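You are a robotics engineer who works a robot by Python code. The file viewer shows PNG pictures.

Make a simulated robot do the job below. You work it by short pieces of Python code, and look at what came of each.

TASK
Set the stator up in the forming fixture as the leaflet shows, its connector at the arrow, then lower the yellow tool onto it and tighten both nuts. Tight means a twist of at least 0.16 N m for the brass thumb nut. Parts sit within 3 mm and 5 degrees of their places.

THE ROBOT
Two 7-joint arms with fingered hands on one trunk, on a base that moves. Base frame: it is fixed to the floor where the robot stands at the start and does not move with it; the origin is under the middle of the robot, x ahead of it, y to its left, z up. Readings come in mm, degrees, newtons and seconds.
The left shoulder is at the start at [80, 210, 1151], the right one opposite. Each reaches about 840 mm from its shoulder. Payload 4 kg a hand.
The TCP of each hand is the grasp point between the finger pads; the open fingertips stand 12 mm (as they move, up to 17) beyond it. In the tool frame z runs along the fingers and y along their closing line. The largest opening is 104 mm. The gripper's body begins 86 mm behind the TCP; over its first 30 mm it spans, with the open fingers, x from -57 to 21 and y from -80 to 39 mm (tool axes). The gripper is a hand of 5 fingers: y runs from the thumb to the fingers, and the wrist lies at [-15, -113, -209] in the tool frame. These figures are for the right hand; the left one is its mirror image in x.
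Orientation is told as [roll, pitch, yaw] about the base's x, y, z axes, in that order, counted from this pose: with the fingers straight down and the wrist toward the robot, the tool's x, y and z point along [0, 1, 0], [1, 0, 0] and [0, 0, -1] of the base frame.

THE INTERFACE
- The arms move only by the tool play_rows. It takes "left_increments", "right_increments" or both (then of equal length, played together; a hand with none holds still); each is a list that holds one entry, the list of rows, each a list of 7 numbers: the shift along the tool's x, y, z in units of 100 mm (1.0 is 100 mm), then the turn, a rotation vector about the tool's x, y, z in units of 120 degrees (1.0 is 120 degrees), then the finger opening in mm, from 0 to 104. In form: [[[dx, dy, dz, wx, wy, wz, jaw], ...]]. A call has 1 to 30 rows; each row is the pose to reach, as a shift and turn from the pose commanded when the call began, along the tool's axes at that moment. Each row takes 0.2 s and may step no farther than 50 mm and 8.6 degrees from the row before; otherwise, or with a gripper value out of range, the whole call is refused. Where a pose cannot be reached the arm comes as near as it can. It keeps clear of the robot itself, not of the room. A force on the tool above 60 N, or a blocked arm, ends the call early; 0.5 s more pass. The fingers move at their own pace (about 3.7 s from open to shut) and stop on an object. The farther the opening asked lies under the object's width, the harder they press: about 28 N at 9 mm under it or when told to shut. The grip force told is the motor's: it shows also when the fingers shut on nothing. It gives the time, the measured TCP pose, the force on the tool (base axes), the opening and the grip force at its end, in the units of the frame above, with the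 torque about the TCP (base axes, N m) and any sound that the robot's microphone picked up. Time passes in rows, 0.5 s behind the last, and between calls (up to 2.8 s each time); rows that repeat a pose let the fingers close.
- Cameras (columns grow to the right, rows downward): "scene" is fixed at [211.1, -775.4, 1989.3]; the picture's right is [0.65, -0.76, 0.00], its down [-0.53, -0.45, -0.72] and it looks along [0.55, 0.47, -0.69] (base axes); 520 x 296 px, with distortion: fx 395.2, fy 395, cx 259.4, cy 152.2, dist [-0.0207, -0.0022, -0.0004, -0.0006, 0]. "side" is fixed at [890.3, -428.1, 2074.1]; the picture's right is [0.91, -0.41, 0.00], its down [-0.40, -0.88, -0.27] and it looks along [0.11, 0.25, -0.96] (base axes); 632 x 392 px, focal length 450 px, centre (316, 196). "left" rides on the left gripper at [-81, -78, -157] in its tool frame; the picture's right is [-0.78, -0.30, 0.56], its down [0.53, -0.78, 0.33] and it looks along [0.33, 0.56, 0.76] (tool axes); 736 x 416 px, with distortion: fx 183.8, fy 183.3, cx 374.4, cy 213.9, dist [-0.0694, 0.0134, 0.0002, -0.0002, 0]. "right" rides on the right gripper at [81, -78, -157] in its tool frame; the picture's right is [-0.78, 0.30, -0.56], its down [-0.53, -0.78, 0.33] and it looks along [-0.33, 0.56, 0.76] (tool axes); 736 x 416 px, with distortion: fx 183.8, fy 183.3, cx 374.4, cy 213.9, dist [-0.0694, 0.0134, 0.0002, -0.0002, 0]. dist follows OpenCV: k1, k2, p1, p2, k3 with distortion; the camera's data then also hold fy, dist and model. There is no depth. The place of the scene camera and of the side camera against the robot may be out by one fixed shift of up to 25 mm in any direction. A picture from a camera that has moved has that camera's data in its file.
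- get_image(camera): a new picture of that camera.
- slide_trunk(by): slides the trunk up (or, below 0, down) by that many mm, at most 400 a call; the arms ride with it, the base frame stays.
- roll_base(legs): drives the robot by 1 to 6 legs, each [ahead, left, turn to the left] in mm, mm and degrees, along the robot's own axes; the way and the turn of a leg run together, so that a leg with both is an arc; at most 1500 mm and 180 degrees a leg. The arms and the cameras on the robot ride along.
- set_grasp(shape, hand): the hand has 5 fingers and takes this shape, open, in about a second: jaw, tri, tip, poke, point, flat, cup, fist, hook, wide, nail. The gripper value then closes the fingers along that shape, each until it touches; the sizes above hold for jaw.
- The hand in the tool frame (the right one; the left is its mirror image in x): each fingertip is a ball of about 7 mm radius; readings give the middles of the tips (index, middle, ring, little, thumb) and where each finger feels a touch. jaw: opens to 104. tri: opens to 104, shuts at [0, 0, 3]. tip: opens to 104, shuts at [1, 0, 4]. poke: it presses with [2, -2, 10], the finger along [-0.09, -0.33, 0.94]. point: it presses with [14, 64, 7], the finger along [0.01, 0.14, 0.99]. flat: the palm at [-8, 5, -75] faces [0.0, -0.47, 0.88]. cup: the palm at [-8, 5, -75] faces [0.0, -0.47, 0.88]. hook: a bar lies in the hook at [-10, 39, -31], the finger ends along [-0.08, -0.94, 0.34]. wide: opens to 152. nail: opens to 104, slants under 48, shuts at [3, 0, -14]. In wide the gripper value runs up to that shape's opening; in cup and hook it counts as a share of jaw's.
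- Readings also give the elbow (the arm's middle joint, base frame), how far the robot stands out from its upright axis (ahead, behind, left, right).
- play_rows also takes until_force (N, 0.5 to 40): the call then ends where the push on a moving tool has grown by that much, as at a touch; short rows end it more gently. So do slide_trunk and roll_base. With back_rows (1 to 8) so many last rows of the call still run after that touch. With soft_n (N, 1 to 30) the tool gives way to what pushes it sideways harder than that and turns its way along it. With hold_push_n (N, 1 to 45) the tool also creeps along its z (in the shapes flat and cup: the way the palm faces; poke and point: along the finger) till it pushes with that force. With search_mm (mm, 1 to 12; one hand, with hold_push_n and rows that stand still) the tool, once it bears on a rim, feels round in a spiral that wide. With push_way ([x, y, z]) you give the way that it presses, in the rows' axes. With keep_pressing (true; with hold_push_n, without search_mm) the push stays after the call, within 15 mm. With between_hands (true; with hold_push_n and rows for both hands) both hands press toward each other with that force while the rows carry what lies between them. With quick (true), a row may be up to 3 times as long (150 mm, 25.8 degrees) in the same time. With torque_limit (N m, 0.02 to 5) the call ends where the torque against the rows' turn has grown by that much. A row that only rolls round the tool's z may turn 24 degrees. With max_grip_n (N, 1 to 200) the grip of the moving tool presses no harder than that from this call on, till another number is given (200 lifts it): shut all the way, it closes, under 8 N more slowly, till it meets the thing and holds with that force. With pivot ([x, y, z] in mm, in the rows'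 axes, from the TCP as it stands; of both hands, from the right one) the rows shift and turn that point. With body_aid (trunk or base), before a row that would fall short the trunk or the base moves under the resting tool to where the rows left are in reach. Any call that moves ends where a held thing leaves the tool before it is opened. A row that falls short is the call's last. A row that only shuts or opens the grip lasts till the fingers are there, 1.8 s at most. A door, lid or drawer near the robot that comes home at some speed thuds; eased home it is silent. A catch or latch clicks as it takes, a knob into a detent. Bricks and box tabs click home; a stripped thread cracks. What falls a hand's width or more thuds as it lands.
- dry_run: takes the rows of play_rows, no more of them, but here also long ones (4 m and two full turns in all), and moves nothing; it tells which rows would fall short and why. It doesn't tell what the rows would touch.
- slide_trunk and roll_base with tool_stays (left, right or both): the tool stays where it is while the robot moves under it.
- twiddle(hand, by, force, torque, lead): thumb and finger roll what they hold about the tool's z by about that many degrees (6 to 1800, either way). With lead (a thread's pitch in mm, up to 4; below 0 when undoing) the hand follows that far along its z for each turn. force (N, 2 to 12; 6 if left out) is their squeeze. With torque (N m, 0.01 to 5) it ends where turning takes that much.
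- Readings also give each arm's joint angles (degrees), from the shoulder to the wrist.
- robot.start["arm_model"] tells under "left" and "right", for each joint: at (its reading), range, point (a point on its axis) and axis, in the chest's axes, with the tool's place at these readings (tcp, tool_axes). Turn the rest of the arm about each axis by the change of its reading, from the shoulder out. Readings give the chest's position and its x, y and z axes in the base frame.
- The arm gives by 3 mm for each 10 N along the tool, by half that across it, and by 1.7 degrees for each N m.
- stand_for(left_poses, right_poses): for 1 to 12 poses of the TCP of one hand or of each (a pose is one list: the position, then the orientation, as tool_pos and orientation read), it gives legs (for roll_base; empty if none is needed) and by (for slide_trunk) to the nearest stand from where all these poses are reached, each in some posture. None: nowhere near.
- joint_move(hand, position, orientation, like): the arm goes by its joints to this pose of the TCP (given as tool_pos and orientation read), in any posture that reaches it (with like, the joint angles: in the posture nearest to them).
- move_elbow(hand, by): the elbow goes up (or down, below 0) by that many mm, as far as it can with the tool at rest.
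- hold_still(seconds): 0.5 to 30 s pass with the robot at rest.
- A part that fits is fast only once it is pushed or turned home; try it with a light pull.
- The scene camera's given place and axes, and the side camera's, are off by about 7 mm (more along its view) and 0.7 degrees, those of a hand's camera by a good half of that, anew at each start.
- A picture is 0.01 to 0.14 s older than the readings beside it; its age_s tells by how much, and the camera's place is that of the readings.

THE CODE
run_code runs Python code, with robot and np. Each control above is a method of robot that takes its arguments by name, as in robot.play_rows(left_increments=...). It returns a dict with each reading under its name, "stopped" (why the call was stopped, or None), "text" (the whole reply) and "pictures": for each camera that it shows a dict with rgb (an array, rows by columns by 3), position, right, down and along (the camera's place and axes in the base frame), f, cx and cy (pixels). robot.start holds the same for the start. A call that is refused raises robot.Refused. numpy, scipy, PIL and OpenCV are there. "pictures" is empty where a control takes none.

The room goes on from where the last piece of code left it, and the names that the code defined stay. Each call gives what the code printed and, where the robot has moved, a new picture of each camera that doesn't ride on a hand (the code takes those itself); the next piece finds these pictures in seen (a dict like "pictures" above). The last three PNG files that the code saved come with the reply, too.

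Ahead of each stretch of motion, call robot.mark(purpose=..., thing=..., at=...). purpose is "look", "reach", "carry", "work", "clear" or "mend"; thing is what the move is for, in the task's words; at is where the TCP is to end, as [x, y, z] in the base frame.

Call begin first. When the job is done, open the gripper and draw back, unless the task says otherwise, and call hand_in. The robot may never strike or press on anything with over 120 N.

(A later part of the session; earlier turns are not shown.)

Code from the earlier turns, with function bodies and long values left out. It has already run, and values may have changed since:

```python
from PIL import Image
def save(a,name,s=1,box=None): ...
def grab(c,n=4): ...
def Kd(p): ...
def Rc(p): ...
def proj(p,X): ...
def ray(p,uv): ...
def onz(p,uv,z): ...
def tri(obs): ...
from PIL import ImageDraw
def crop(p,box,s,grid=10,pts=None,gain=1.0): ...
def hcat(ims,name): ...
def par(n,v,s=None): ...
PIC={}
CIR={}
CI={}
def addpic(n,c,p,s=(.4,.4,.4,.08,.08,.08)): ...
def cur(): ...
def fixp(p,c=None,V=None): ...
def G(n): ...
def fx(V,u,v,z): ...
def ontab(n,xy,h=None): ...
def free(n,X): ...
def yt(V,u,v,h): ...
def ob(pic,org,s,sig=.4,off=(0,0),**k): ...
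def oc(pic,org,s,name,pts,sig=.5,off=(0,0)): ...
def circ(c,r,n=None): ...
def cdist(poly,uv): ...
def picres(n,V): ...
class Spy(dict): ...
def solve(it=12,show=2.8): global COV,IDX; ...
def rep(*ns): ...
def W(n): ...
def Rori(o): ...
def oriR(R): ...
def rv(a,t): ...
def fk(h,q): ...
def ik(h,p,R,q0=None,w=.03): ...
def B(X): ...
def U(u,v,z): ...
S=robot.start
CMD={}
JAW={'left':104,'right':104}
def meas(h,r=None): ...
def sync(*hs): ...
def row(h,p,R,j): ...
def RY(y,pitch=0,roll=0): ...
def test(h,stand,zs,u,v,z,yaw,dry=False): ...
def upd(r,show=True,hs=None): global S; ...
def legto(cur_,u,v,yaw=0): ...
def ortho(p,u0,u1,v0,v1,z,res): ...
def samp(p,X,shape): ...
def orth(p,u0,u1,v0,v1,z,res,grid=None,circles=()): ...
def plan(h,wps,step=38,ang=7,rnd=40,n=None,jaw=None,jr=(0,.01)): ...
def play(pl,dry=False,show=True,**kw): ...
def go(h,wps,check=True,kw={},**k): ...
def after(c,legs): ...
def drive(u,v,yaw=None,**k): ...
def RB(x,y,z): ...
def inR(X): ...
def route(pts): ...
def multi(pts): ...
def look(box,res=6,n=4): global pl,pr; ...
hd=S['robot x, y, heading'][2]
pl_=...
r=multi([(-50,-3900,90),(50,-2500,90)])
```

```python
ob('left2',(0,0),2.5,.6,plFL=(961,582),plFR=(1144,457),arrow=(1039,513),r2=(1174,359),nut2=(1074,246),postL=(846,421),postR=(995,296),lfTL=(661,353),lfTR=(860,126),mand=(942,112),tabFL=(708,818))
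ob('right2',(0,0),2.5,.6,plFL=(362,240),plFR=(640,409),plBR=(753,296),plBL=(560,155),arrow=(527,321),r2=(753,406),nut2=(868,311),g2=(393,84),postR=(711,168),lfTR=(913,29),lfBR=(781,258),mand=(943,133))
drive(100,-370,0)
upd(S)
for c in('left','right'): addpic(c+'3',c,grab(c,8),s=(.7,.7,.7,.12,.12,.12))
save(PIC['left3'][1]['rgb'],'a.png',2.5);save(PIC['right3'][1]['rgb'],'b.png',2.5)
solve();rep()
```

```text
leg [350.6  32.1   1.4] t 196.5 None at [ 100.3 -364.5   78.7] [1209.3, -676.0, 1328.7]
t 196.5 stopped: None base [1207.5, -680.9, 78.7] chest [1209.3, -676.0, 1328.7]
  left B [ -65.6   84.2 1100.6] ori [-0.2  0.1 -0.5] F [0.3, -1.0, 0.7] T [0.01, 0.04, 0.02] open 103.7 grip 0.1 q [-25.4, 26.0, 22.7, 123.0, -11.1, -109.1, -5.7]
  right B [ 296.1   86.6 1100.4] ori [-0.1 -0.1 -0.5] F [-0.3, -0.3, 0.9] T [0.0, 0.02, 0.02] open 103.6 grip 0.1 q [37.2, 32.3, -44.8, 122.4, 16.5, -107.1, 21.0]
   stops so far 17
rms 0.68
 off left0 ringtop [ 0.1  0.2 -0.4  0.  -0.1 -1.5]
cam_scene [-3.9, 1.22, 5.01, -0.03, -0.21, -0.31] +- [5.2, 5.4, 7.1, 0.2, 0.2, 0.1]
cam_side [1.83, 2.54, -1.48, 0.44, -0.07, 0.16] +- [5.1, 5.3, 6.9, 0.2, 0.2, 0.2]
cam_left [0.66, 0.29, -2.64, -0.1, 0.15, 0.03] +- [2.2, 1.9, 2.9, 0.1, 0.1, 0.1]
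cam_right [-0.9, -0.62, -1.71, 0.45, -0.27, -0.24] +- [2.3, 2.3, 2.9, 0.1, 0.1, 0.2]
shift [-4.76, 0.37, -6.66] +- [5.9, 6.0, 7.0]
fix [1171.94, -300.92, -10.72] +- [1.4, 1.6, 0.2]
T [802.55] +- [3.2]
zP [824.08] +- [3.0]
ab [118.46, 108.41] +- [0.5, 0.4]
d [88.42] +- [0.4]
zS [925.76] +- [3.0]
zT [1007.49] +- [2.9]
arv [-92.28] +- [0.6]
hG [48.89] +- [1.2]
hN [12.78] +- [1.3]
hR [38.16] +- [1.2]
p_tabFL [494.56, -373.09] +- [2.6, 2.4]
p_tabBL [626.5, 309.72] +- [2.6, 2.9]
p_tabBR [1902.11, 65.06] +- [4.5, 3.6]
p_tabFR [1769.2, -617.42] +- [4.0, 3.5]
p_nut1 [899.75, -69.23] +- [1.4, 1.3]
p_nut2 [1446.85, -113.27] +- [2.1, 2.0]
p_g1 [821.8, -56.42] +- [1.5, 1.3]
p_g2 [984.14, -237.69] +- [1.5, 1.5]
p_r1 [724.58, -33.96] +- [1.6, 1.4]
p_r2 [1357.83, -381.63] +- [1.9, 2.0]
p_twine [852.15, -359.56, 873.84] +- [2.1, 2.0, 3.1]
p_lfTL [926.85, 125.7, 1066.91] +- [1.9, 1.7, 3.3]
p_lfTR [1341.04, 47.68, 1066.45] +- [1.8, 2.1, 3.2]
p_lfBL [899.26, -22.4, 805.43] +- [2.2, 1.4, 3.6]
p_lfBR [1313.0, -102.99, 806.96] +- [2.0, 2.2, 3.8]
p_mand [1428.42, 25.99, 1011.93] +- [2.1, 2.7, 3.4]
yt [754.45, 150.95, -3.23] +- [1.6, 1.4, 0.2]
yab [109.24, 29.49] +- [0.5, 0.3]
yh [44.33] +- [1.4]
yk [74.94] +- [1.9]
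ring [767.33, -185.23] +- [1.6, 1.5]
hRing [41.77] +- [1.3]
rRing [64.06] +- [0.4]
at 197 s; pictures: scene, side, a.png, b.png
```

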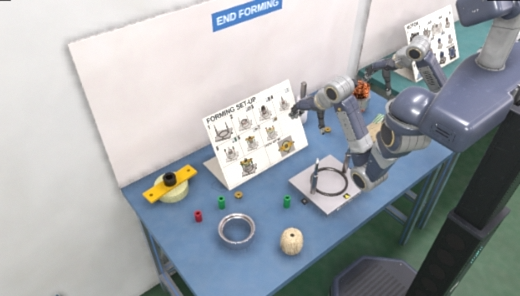

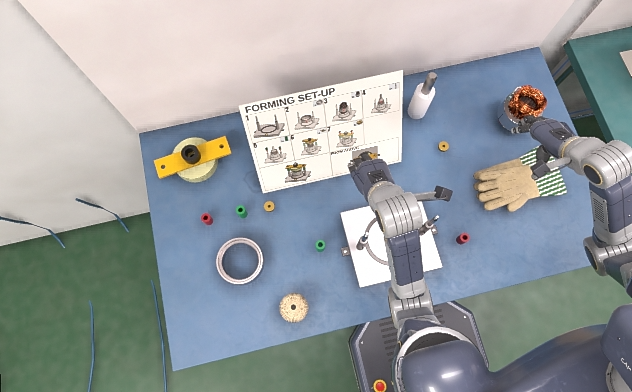

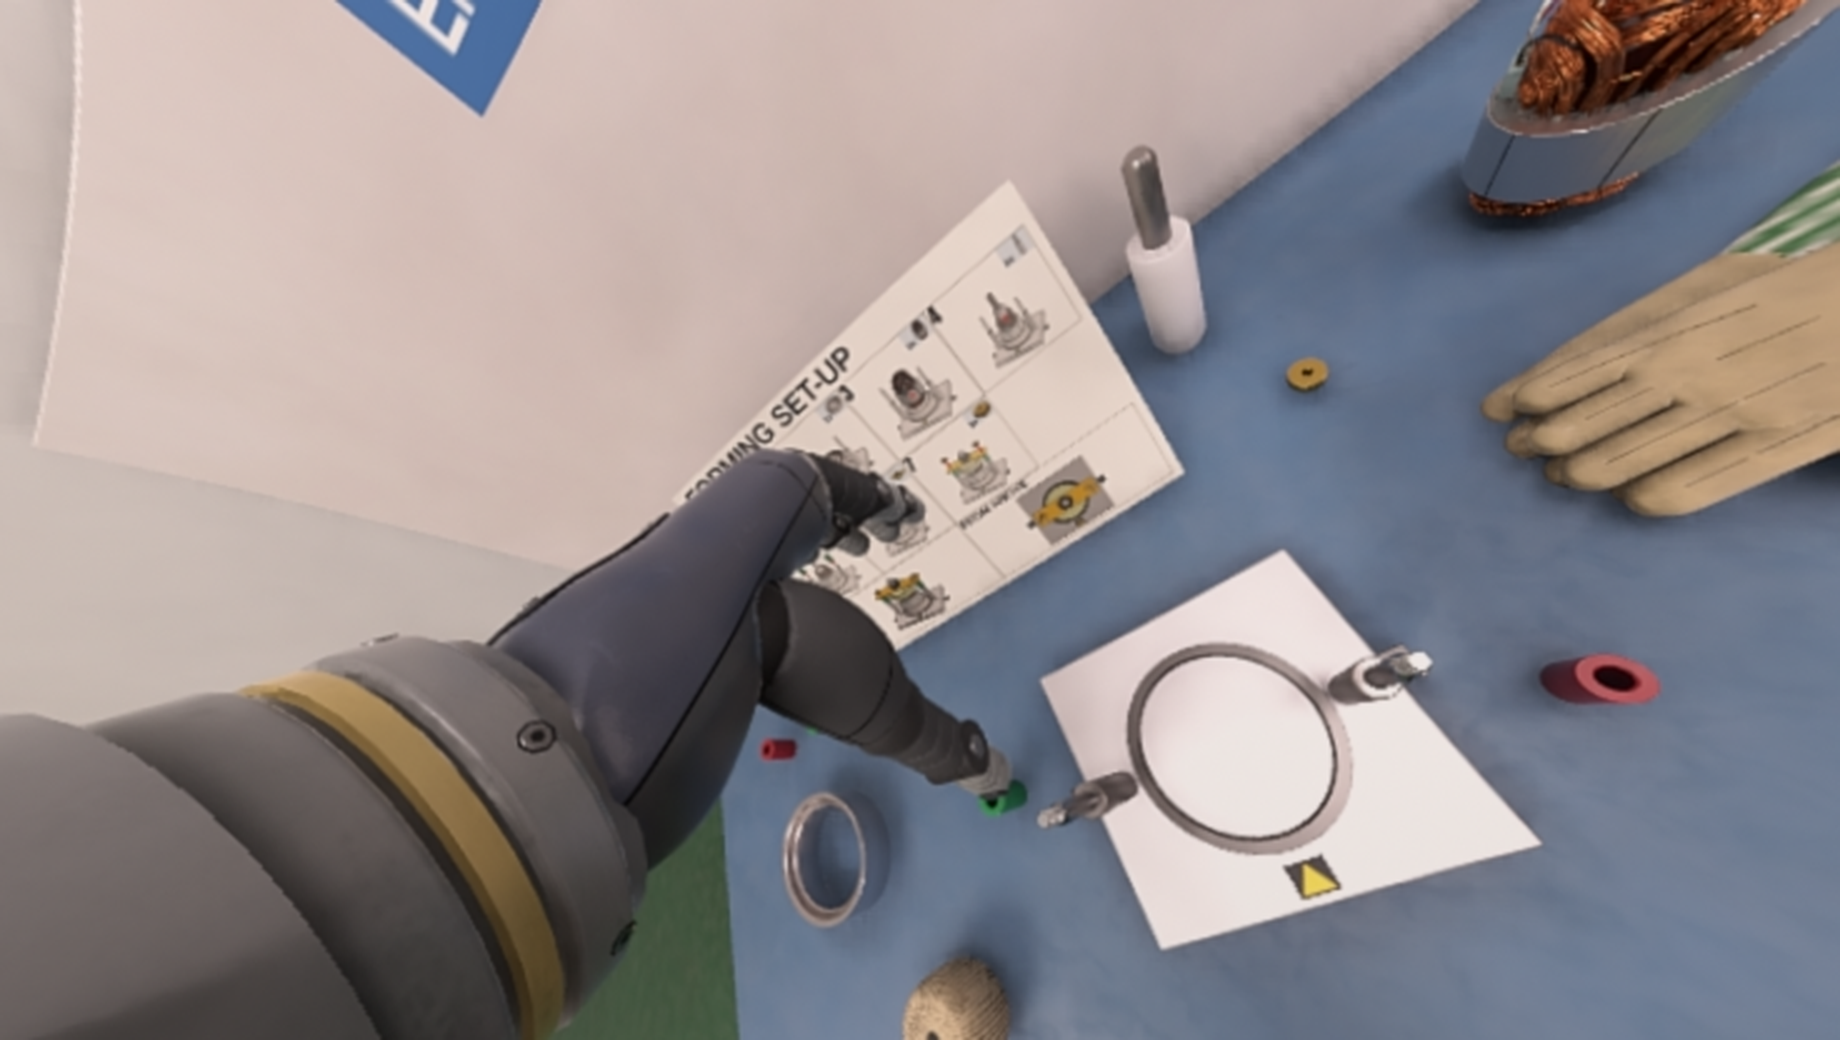

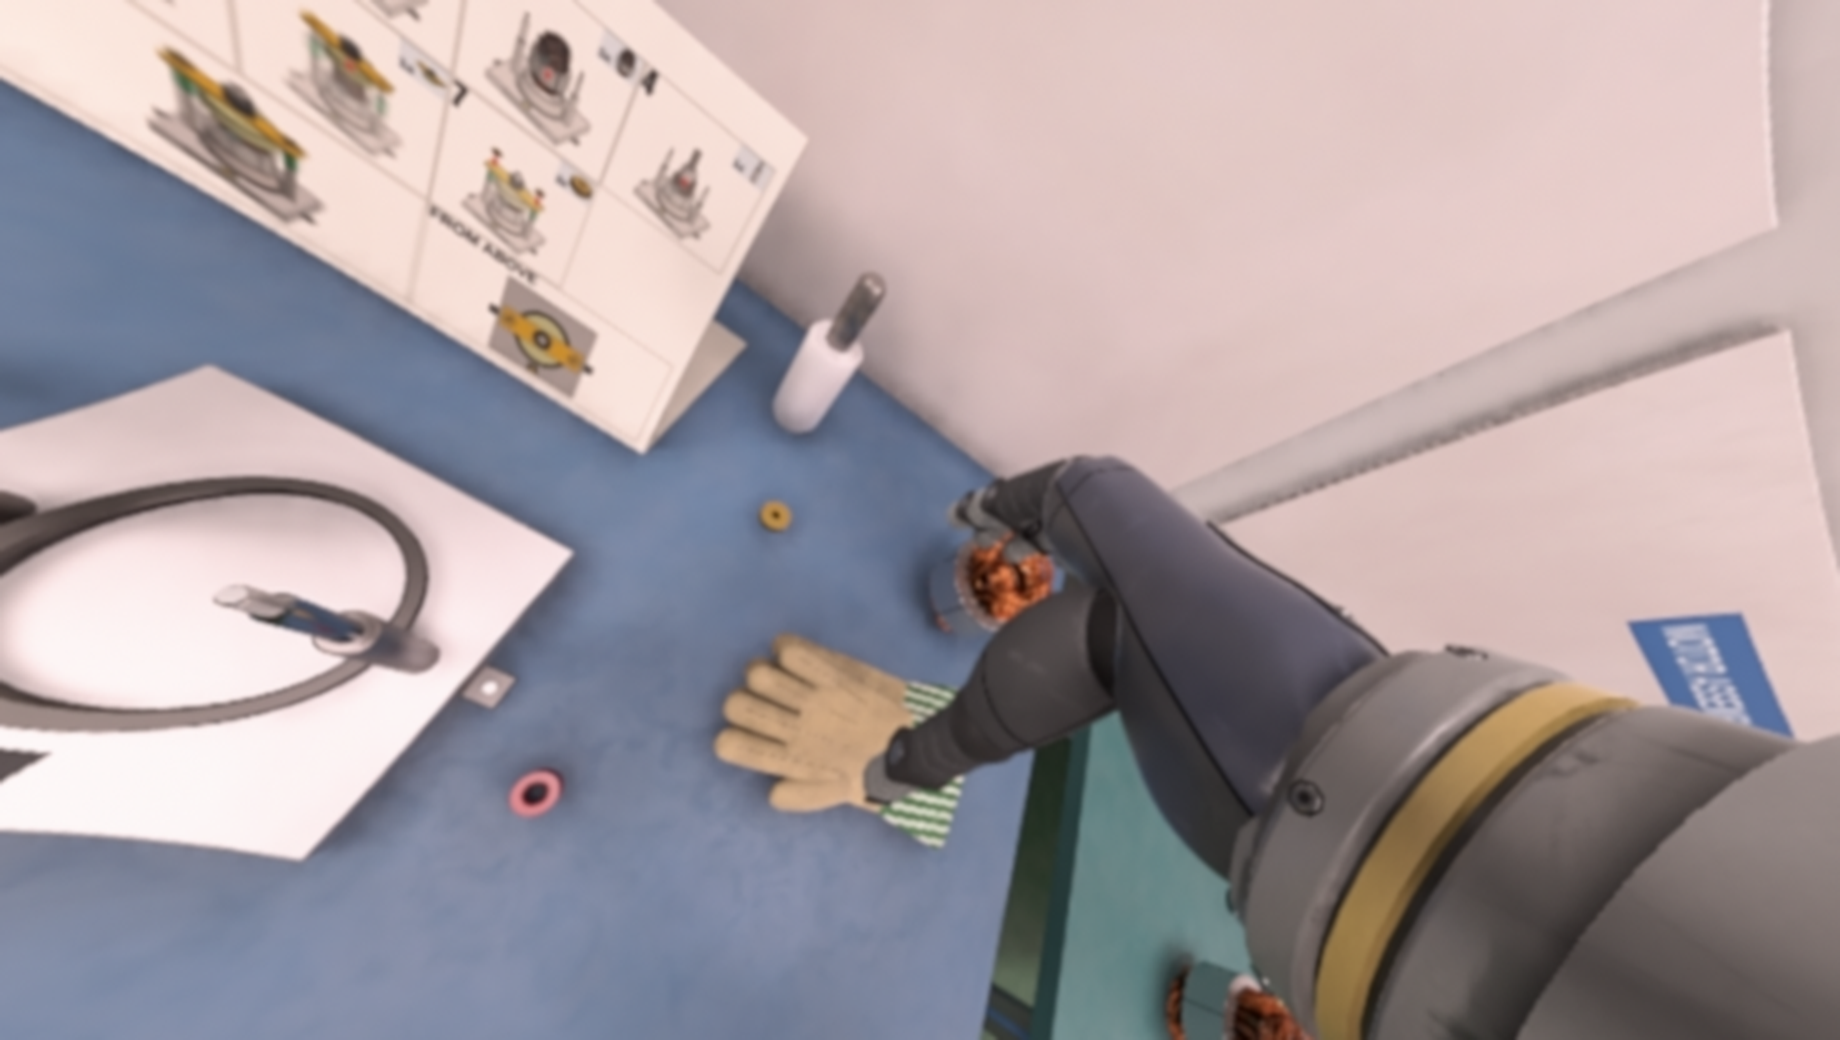

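```python
ob('left3',(0,0),2.5,.5,plFL=(1162,950),plFR=(1543,845),plBR=(1283,548),plBL=(1040,681),r2=(1614,679),nut2=(1307,372),r1=(769,750),lfTR=(1009,179),lfBR=(1185,472),mand=(1139,155))
ob('right3',(0,0),2.5,.6,plFR=(303,860),plBR=(576,552),plBL=(210,363),r2=(534,794),nut2=(775,515),lfTR=(808,139),lfBR=(642,454),mand=(874,283))
oc('left3',(0,0),2.5,'ringtop',[(782,858),(822,792),(868,862),(828,926)])
solve();rep('fix','T','zP','ring','cam_left','cam_right','d','zS','zT','p_mand')
def leaf(p,res=.45):
    a,b,c=W('lfTL'),W('lfTR'),W('lfBL');w=np.linalg.norm(b-a);h=np.linalg.norm(c-a)
    s,t=np.meshgrid(np.arange(0,1,res/w),np.arange(0,1,res/h));X=a+s.reshape(-1,1)*(b-a)+t.reshape(-1,1)*(c-a)
    return Image.fromarray(samp(p,X,s.shape))
hcat([leaf(G('left3')),leaf(G('right3'))],'a.png')
def view(p,X,w,h,res,grid=None,circles=(),pts=()):
    "picture warped to the upright plane through X that faces the camera"
    X=np.array(X,float);d=X-p['position'];d[2]=0;d/=np.linalg.norm(d);e=np.array([d[1],-d[0],0])
    a,b=np.meshgrid(np.arange(-w/2,w/2,res)+res/2,np.arange(h/2,-h/2,-res)-res/2)
    im=Image.fromarray(samp(p,X+a.reshape(-1,1)*e+b.reshape(-1,1)*np.array([0,0,1.]),a.shape));dr=ImageDraw.Draw(im)
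    def px(Y):
        Y=np.atleast_2d(Y);v=Y-p['position'];Z=p['position']+v*(((X-p['position'])@d)/(v@d))[:,None]-X
        return np.c_[(Z@e+w/2)/res,(h/2-Z[:,2])/res]
    if grid:
        for z in np.arange(np.ceil((X[2]-h/2)/grid)*grid,X[2]+h/2,grid):
            y=(h/2-z+X[2])/res;dr.line([(0,y),(8,y)],fill=(255,255,0));dr.text((10,y-5),str(int(z)),fill=(255,255,0));dr.line([(w/2/res-2,y),(w/2/res+2,y)],fill=(255,255,0))
    for c,r in circles:
        for x,y in px(circ(c,r,48)): dr.ellipse([x-1,y-1,x+1,y+1],fill=(255,0,255))
    for Y in pts:
        for x,y in px(Y): dr.ellipse([x-1.5,y-1.5,x+1.5,y+1.5],fill=(0,255,255))
    return im
zP=cur()['zP'][0];T=cur()['T'][0]
hcat([orth(G('left3'),-125,125,-115,115,zP,.25,20,[(0,0,65),(0,0,75)]),view(G('right3'),U(88.5,0,920),60,220,.24,10),view(G('left2'),U(88.5,0,920),60,220,.24,10),view(G('left3'),[*W('mand')[:2],910],90,260,.28,10)],'b.png')
hcat([view(G(n),U(466,278,870),170,240,.35,10) for n in('left2','left3','right2','left0')],'c.png')
```

```text
rms 0.7
 off left0 ringtop [ 0.1  0.3 -0.4  0.  -0.1 -1.5]
fix [1171.73, -300.8, -10.65] +- [1.4, 1.6, 0.1]
T [801.78] +- [3.0]
zP [823.07] +- [2.8]
ring [767.95, -185.46] +- [1.4, 1.4]
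cam_left [0.9, -0.9, -1.61, -0.17, 0.19, 0.07] +- [2.0, 1.6, 2.6, 0.1, 0.1, 0.1]
cam_right [-0.71, -1.42, -0.89, 0.38, -0.28, -0.28] +- [2.1, 2.1, 2.7, 0.1, 0.1, 0.1]
d [88.28] +- [0.4]
zS [924.74] +- [2.9]
zT [1006.58] +- [2.8]
p_mand [1428.15, 23.58, 1012.51] +- [1.7, 2.2, 3.1]
at 197 s; pictures: a.png, b.png, c.png
```

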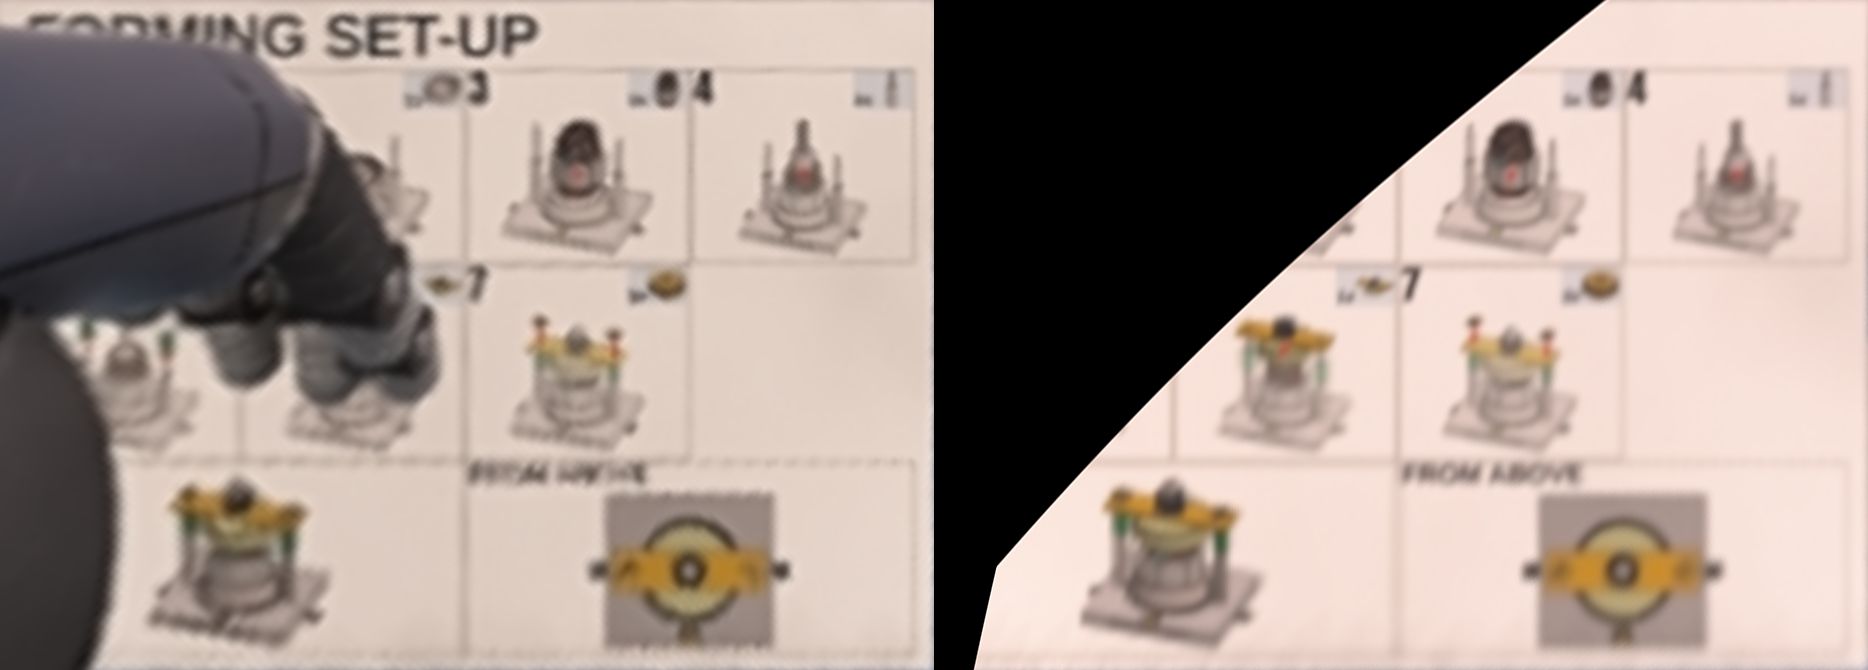

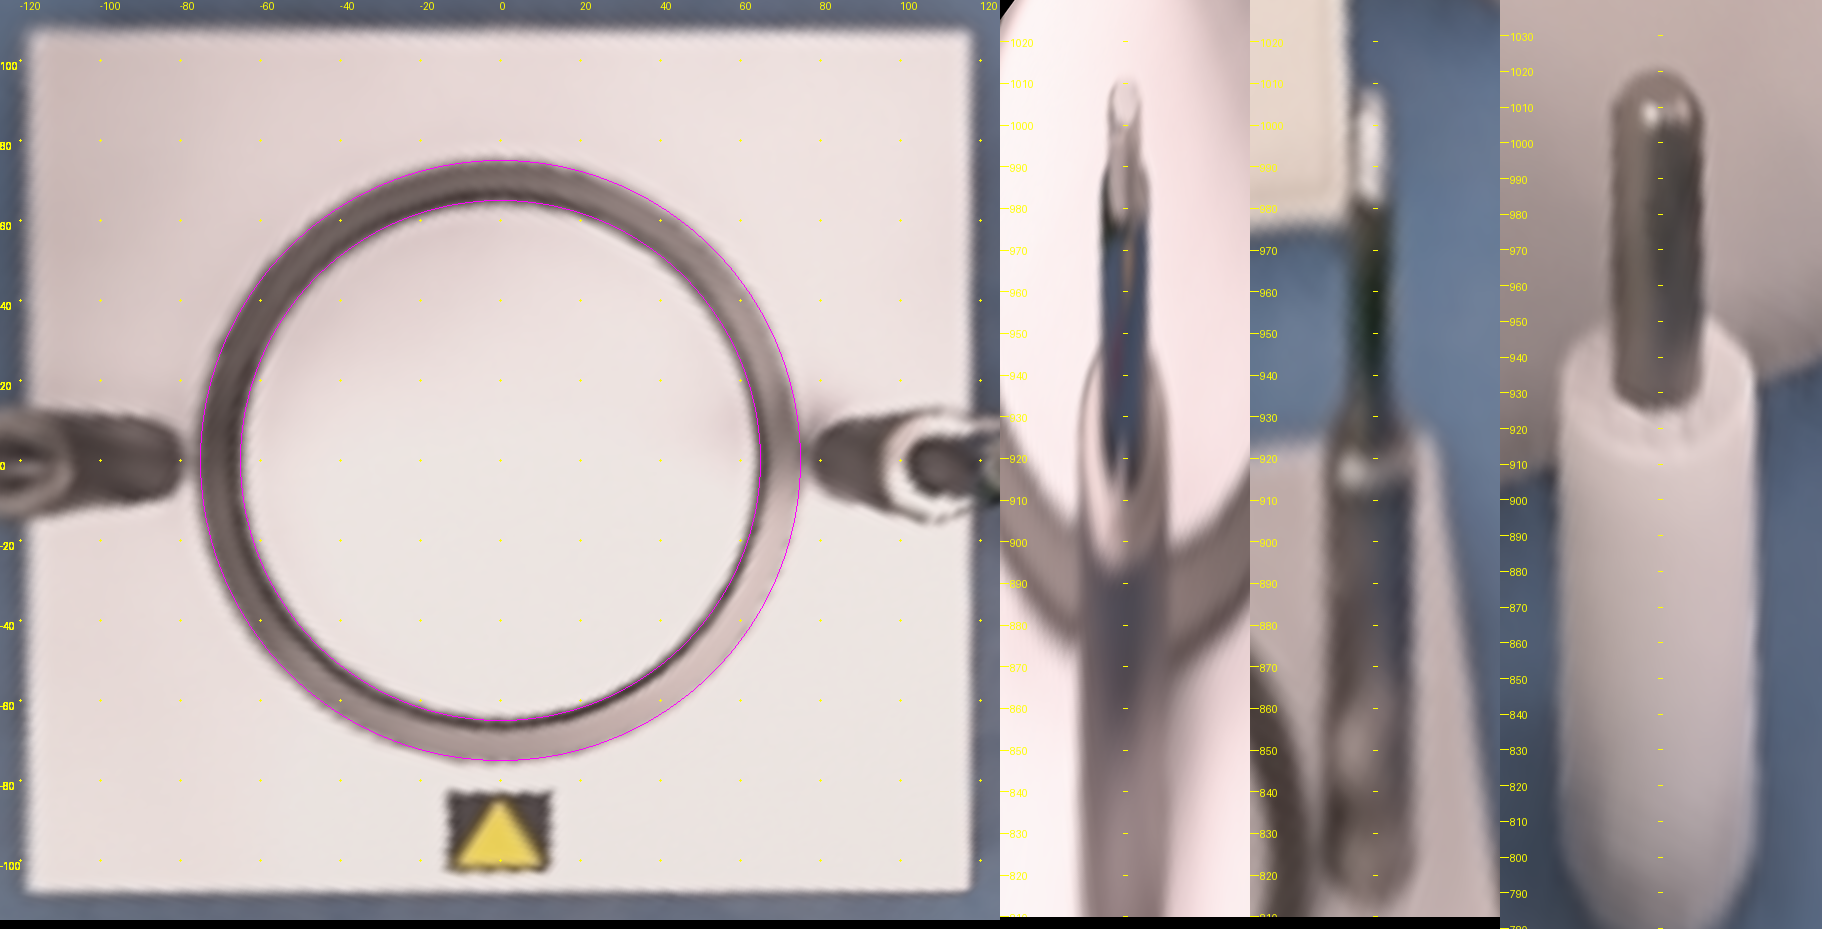

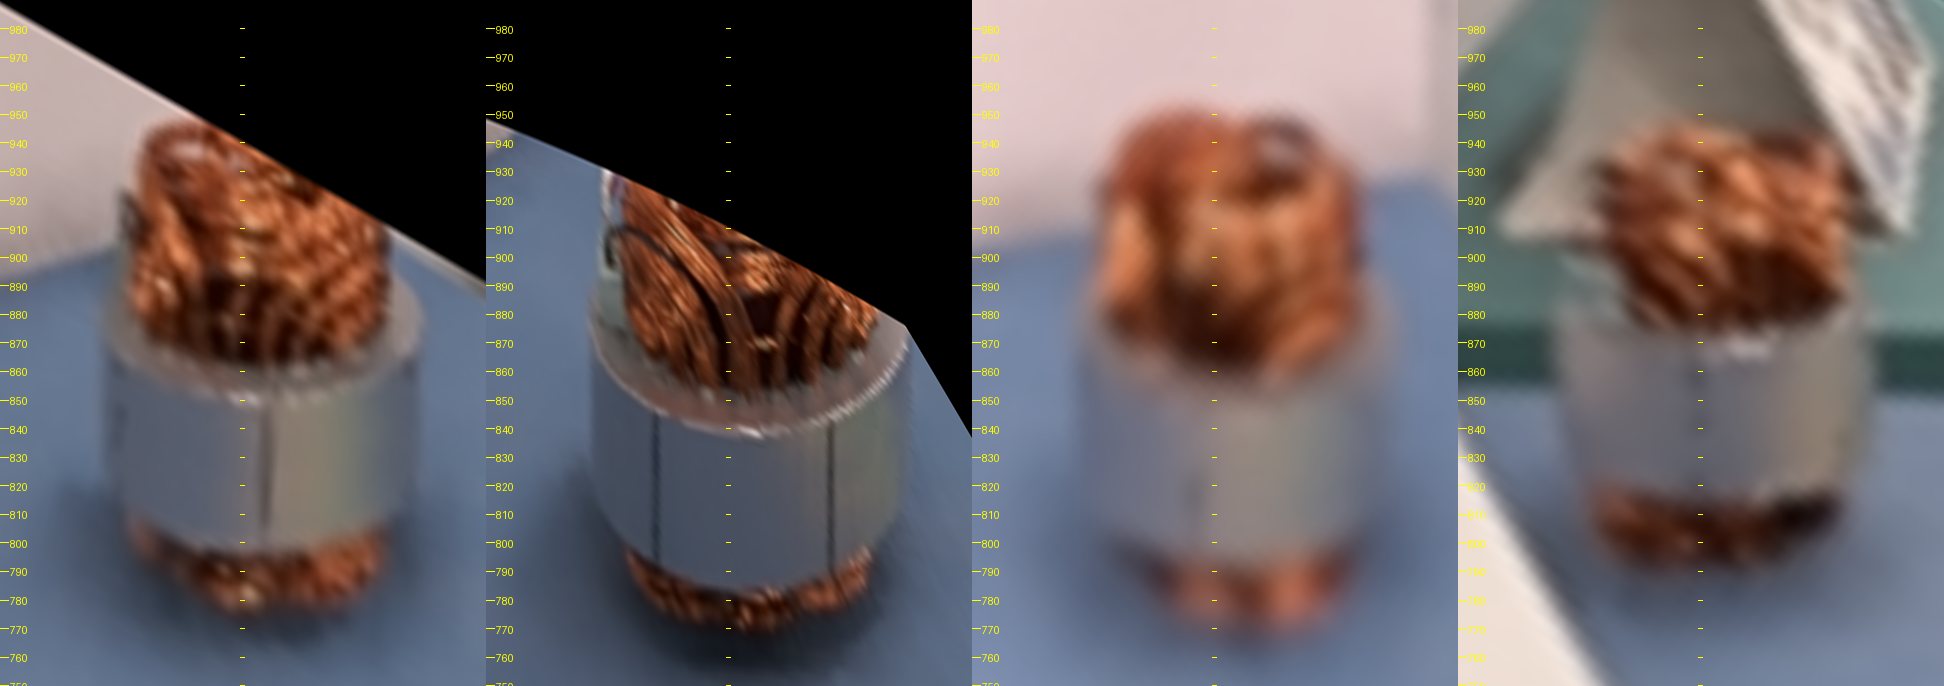

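```python
HEAD=90+cur()['fix'][2]
rg=cur()['ring']
robot.mark(purpose='reach',thing='support ring',at=[*rg,825])
upd(robot.set_grasp(shape='wide',hand='left'),hs=['left']);JAW['left']=152;print(S['left_fingertips'])
Rg=RY(10)
go('left',[(U(-300,40,1080),RY(6)),([*rg,880],Rg)],rnd=100)
def shot(c,n,k=4,s=(.5,.5,.5,.12,.12,.12)):
    addpic(n,c,grab(c,k),s=s);PIC[n][1]['tcp']=meas(c) if c in CMD else None;PIC[n][1]['tips']=S.get(c+'_fingertips');return G(n)
q=shot('left','L4');save(q['rgb'],'a.png',2.5)
```

```text
t 197.4 stopped: None base [1207.5, -680.9, 78.7] chest [1208.8, -676.8, 1329.6]
  left B [ -59.7   82.  1101.3] ori [-0.2  0.  -0.7] F [0.5, -0.1, 0.5] T [-0.01, 0.03, 0.03] open 150.0 grip 0.1 q [-25.4, 25.9, 22.7, 123.1, -11.0, -109.1, -5.7]
   stops so far 17
[[-6.2, 82.6, -12.9], [10.5, 80.4, -10.7], [27.5, 81.4, -14.6], [45.3, 75.3, -35.7], [1.1, -83.4, -14.3]]
dry 15 every row is in reach
t 201.5 stopped: None base [1207.5, -680.9, 78.7] chest [1208.4, -676.7, 1328.3]
  left B [-416.8   37.9  881. ] ori [ 0.1 -0.2  9.8] F [-0.5, -0.8, 0.5] T [-0.02, -0.02, 0.0] open 152.1 grip 0.0 q [23.2, 23.3, 47.8, 78.4, 15.6, -75.6, -62.4]
   left joints allow a turn about the tool's z of [110.0, -190.0]
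   stops so far 17
at 202 s; pictures: scene, side, a.png
```

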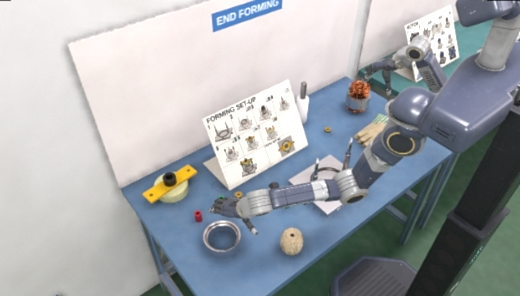

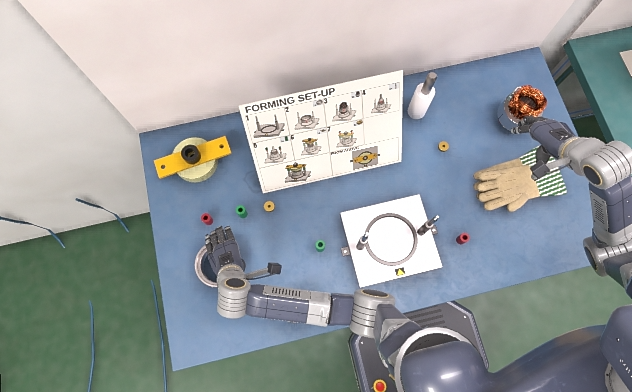

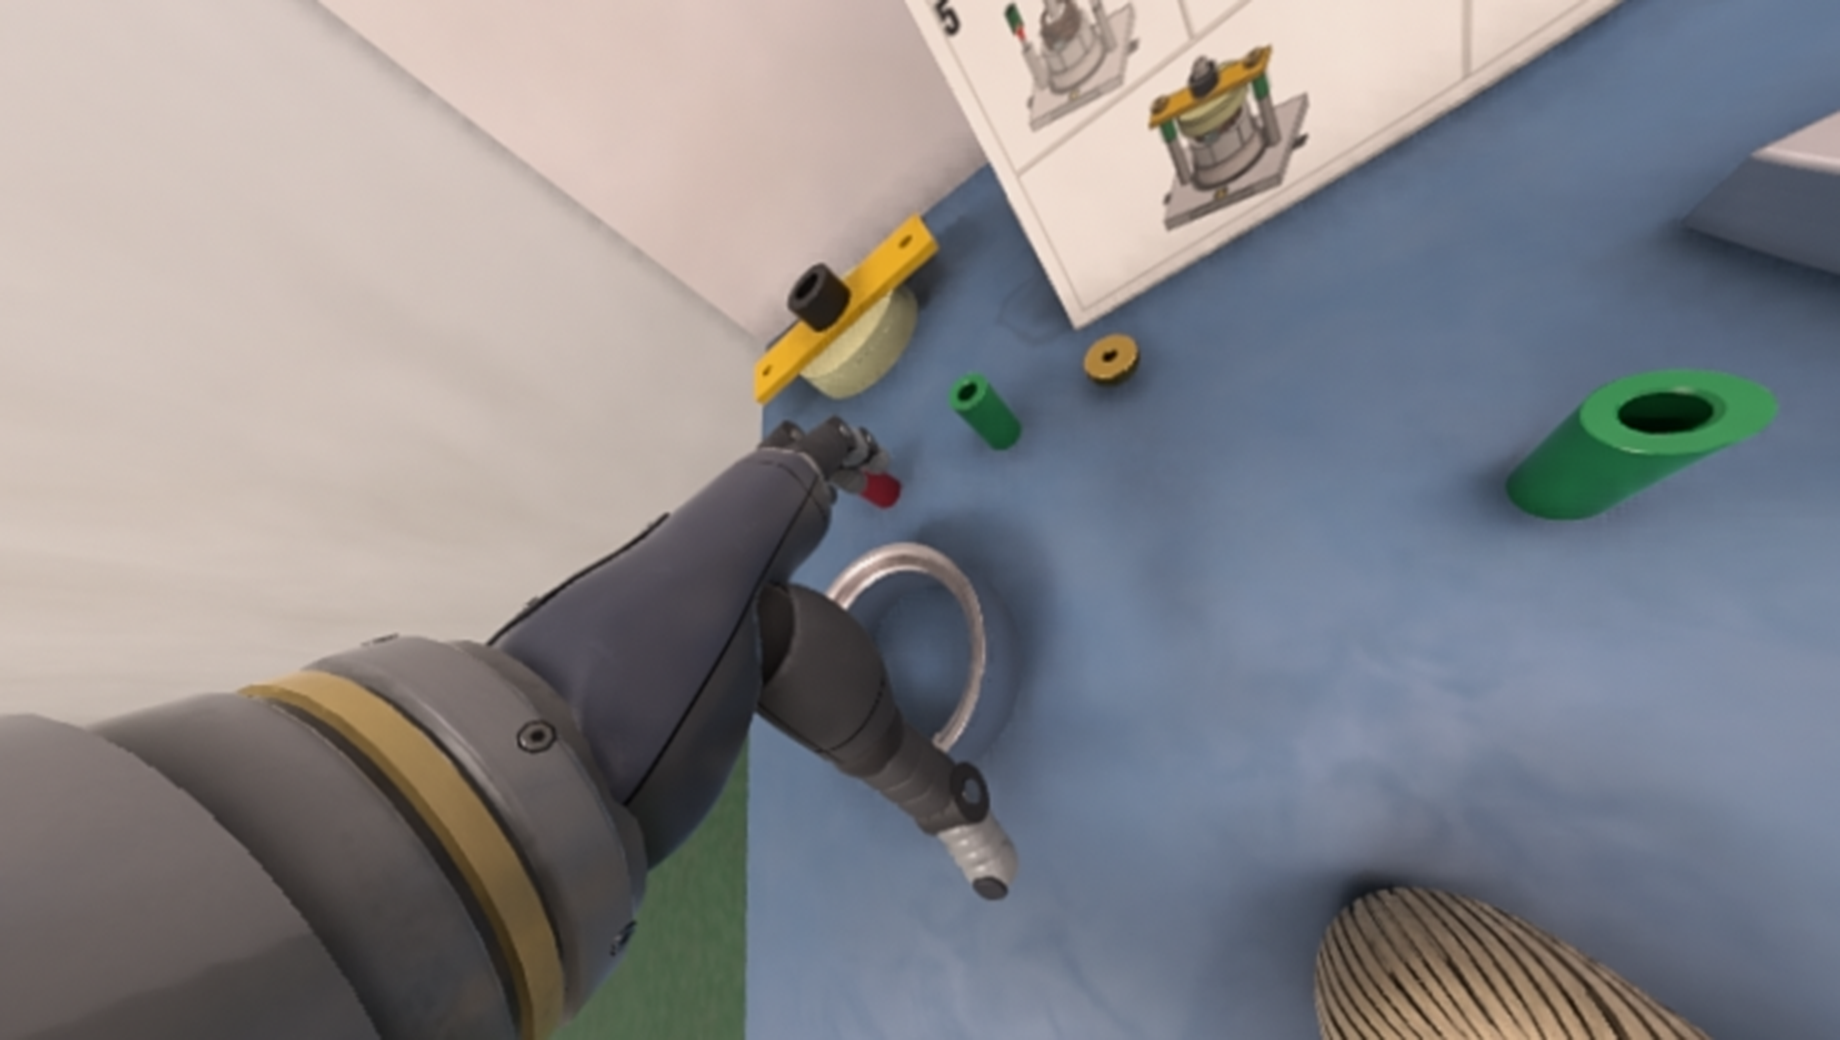

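```python
ob('L4',(0,0),2.5,.5,nut1=(1110,356),g1=(967,390),hL=(767,370),hR=(905,241),knob=(805,287),lfBL=(1077,329),yBR=(919,213))
ob('L4',(0,0),2.5,1.2,g2=(1667,410))
oc('L4',(0,0),2.5,'ringtop',[(905,542),(986,645),(850,564),(960,573),(966,724)],.6)
solve();rep('fix','T','zP','ring','cam_left','hG','hN','hRing','rRing','yk','yh')
def tipsW(h,r=None):
    p,R=meas(h,r);return p+np.array((r or S)[h+'_fingertips'])@R.T
q=G('L4');V=cur();T=V['T'][0];b=B(V['ring'])
hcat([orth(q,b[0]-100,b[0]+100,b[1]-100,b[1]+100,T+V['hRing'][0],.25,20,[(b[0],b[1],64)]),crop(q,(300,150,430,370),4.5,10,proj(q,tipsW('left')))],'a.png');print(b,S['left_fingertips'])
hcat([leaf(q,.3)],'b.png')
```

```text
rms 4.97
 off L4 ringtop [  4.8 -43.5  18.5 -19.5 -18.6]
fix [1170.17, -299.35, -10.79] +- [1.1, 1.2, 0.1]
T [802.4] +- [3.0]
zP [823.77] +- [2.8]
ring [767.96, -182.82] +- [1.0, 0.9]
cam_left [-1.64, 0.72, -0.31, -0.04, 0.26, 0.16] +- [1.8, 1.3, 2.3, 0.1, 0.1, 0.1]
hG [48.88] +- [1.1]
hN [12.75] +- [1.2]
hRing [41.08] +- [1.2]
rRing [63.71] +- [0.3]
yk [75.02] +- [1.5]
yh [44.39] +- [1.2]
[-416.9   39.1] [[-6.1, 81.6, -15.2], [11.2, 82.9, -12.6], [27.7, 83.9, -16.7], [46.7, 78.6, -38.1], [-0.3, -84.2, -15.1]]
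at 202 s; pictures: a.png, b.png
```

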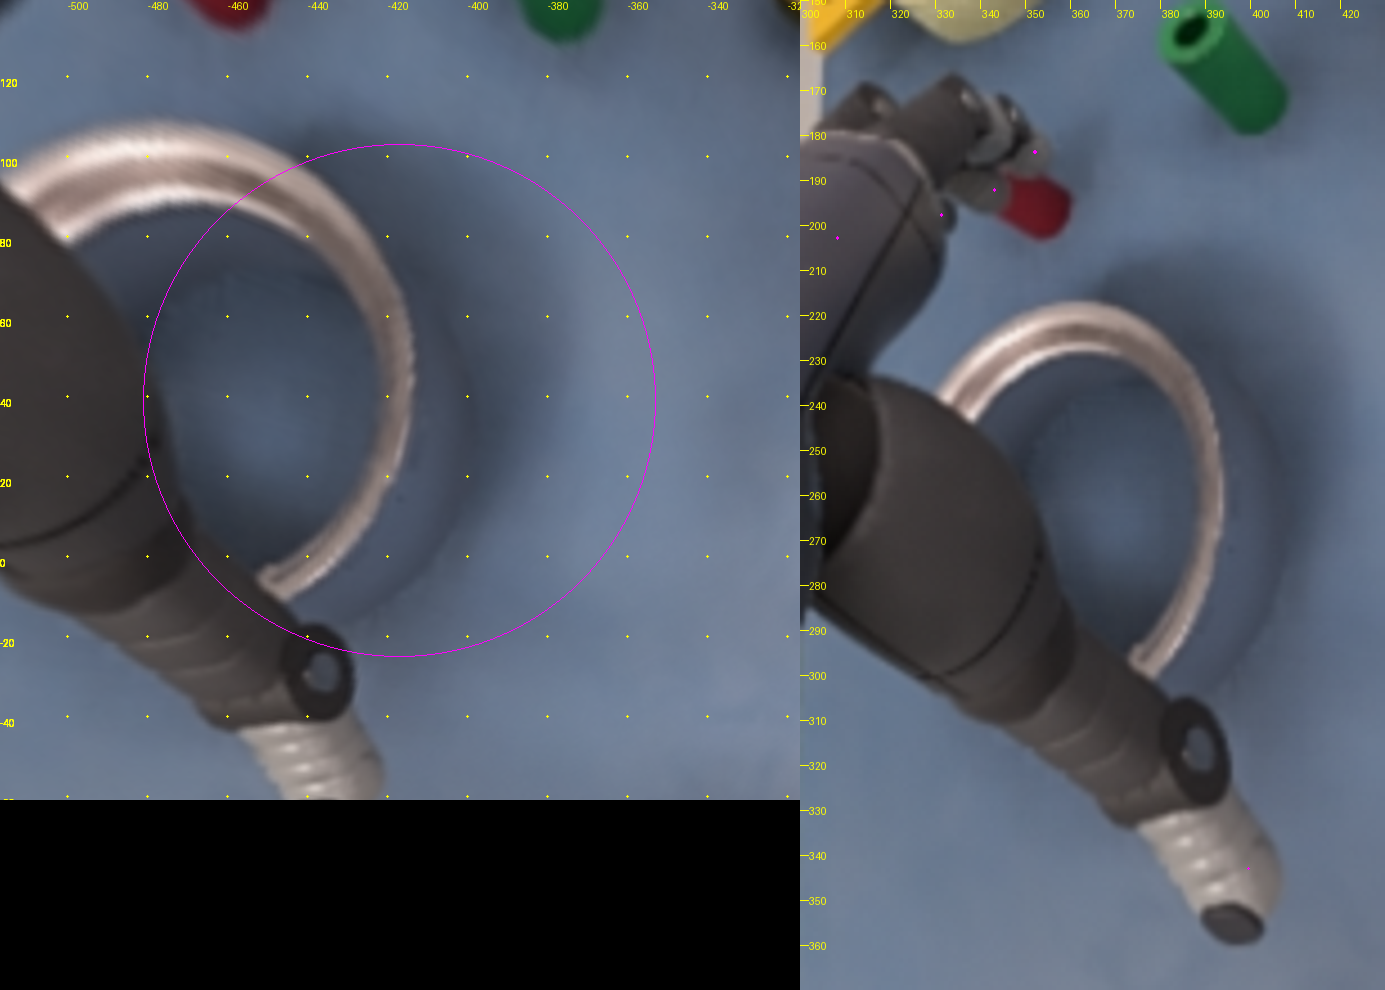

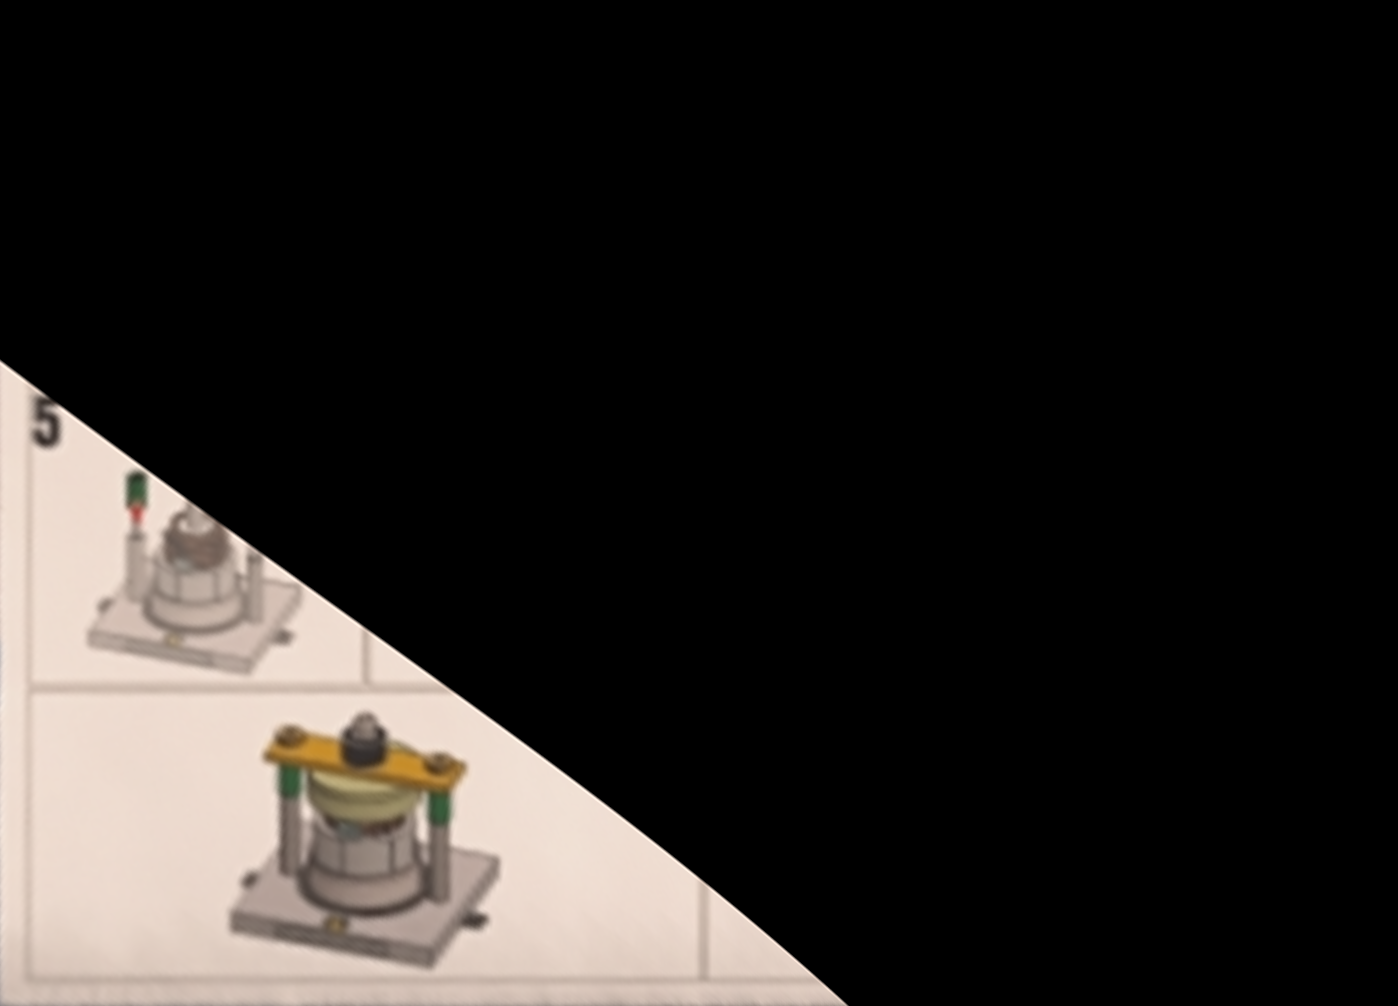

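```python
par('ring2',U(-477,46,0)[:2]);CI['ring2']=lambda V:(np.r_[V['ring2'],V['T'][0]+V['hRing'][0]],V['rRing'][0])
CIR['L4']=[('ring2',)+CIR['L4'][0][1:]]
solve();rep('fix','T','zP','ring2','cam_left','hG','hN','hRing','rRing','yk','yh')
V=cur();T=V['T'][0];b=B(V['ring2']);print(b)
s1=fixp(grab('side'),'side');s2=fixp(grab('scene'),'scene');q2=fixp(grab('left'),'left')
hcat([orth(x,b[0]-90,b[0]+90,b[1]-90,b[1]+90,T+V['hRing'][0],.3,20,[(b[0],b[1],64)]) for x in(q2,s1,s2)],'a.png')
```

```text
rms 0.71
 off left0 ringtop [ 0.1  0.2 -0.4  0.1 -0.1 -1.5]
fix [1170.7, -299.08, -10.72] +- [1.1, 1.2, 0.1]
T [802.63] +- [3.0]
zP [823.99] +- [2.8]
ring2 [711.0, -166.29] +- [1.2, 1.2]
cam_left [-0.78, -0.3, 0.11, -0.09, 0.22, 0.1] +- [1.8, 1.3, 2.2, 0.1, 0.1, 0.1]
hG [48.82] +- [1.1]
hN [12.84] +- [1.2]
hRing [41.6] +- [1.2]
rRing [63.84] +- [0.3]
yk [74.68] +- [1.5]
yh [44.1] +- [1.2]
[-476.4   45. ]
at 202 s; pictures: a.png
```

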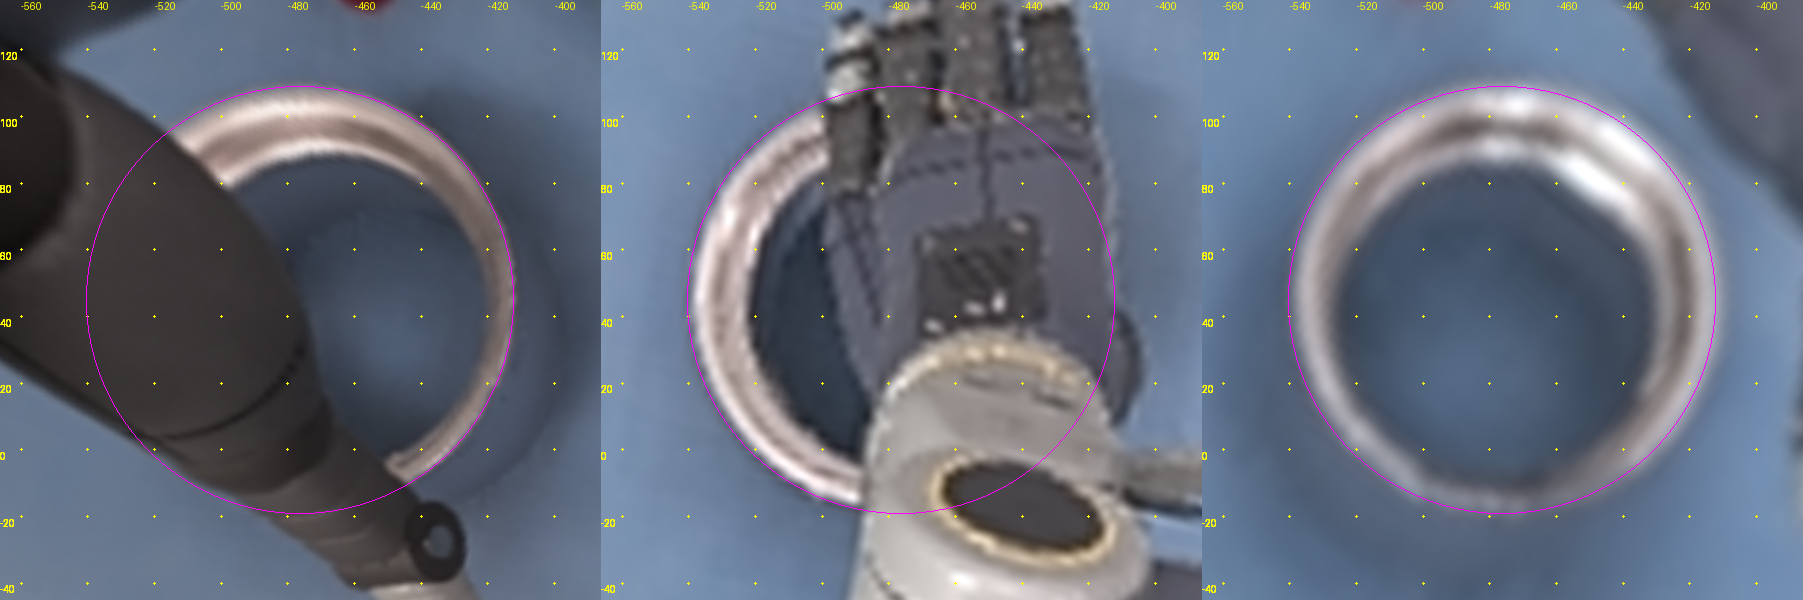

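```python
rg=V['ring2'];Rg=RY(12);pg=np.r_[rg,820]-3*Rg[:,0]
robot.mark(purpose='reach',thing='support ring',at=pg.tolist())
go('left',[(pg+[0,0,48],Rg),(pg,Rg)],step=22,rnd=20)
q=shot('left','L5',2)
hcat([orth(q,b[0]-90,b[0]+90,b[1]-90,b[1]+90,T+V['hRing'][0],.3,20,[(b[0],b[1],64)])],'a.png');save(q['rgb'],'b.png',2)
```

```text
dry 7 every row is in reach
t 203.3 stopped: None base [1207.5, -680.9, 78.7] chest [1207.8, -679.8, 1329.1]
  left B [-474.    44.5  824.1] ori [ 0.1  0.  12.1] F [-0.1, 0.3, 5.6] T [-0.31, -0.01, 0.02] open 152.1 grip 0.0 q [35.2, 33.2, 48.1, 54.7, 11.3, -64.0, -72.3]
   left_touch [None, None, None, None, [0.9, -63.0, -20.2]]
   left joints allow a turn about the tool's z of [50.0, -140.0]
   stops so far 17
at 203 s; pictures: scene, side, a.png, b.png
```

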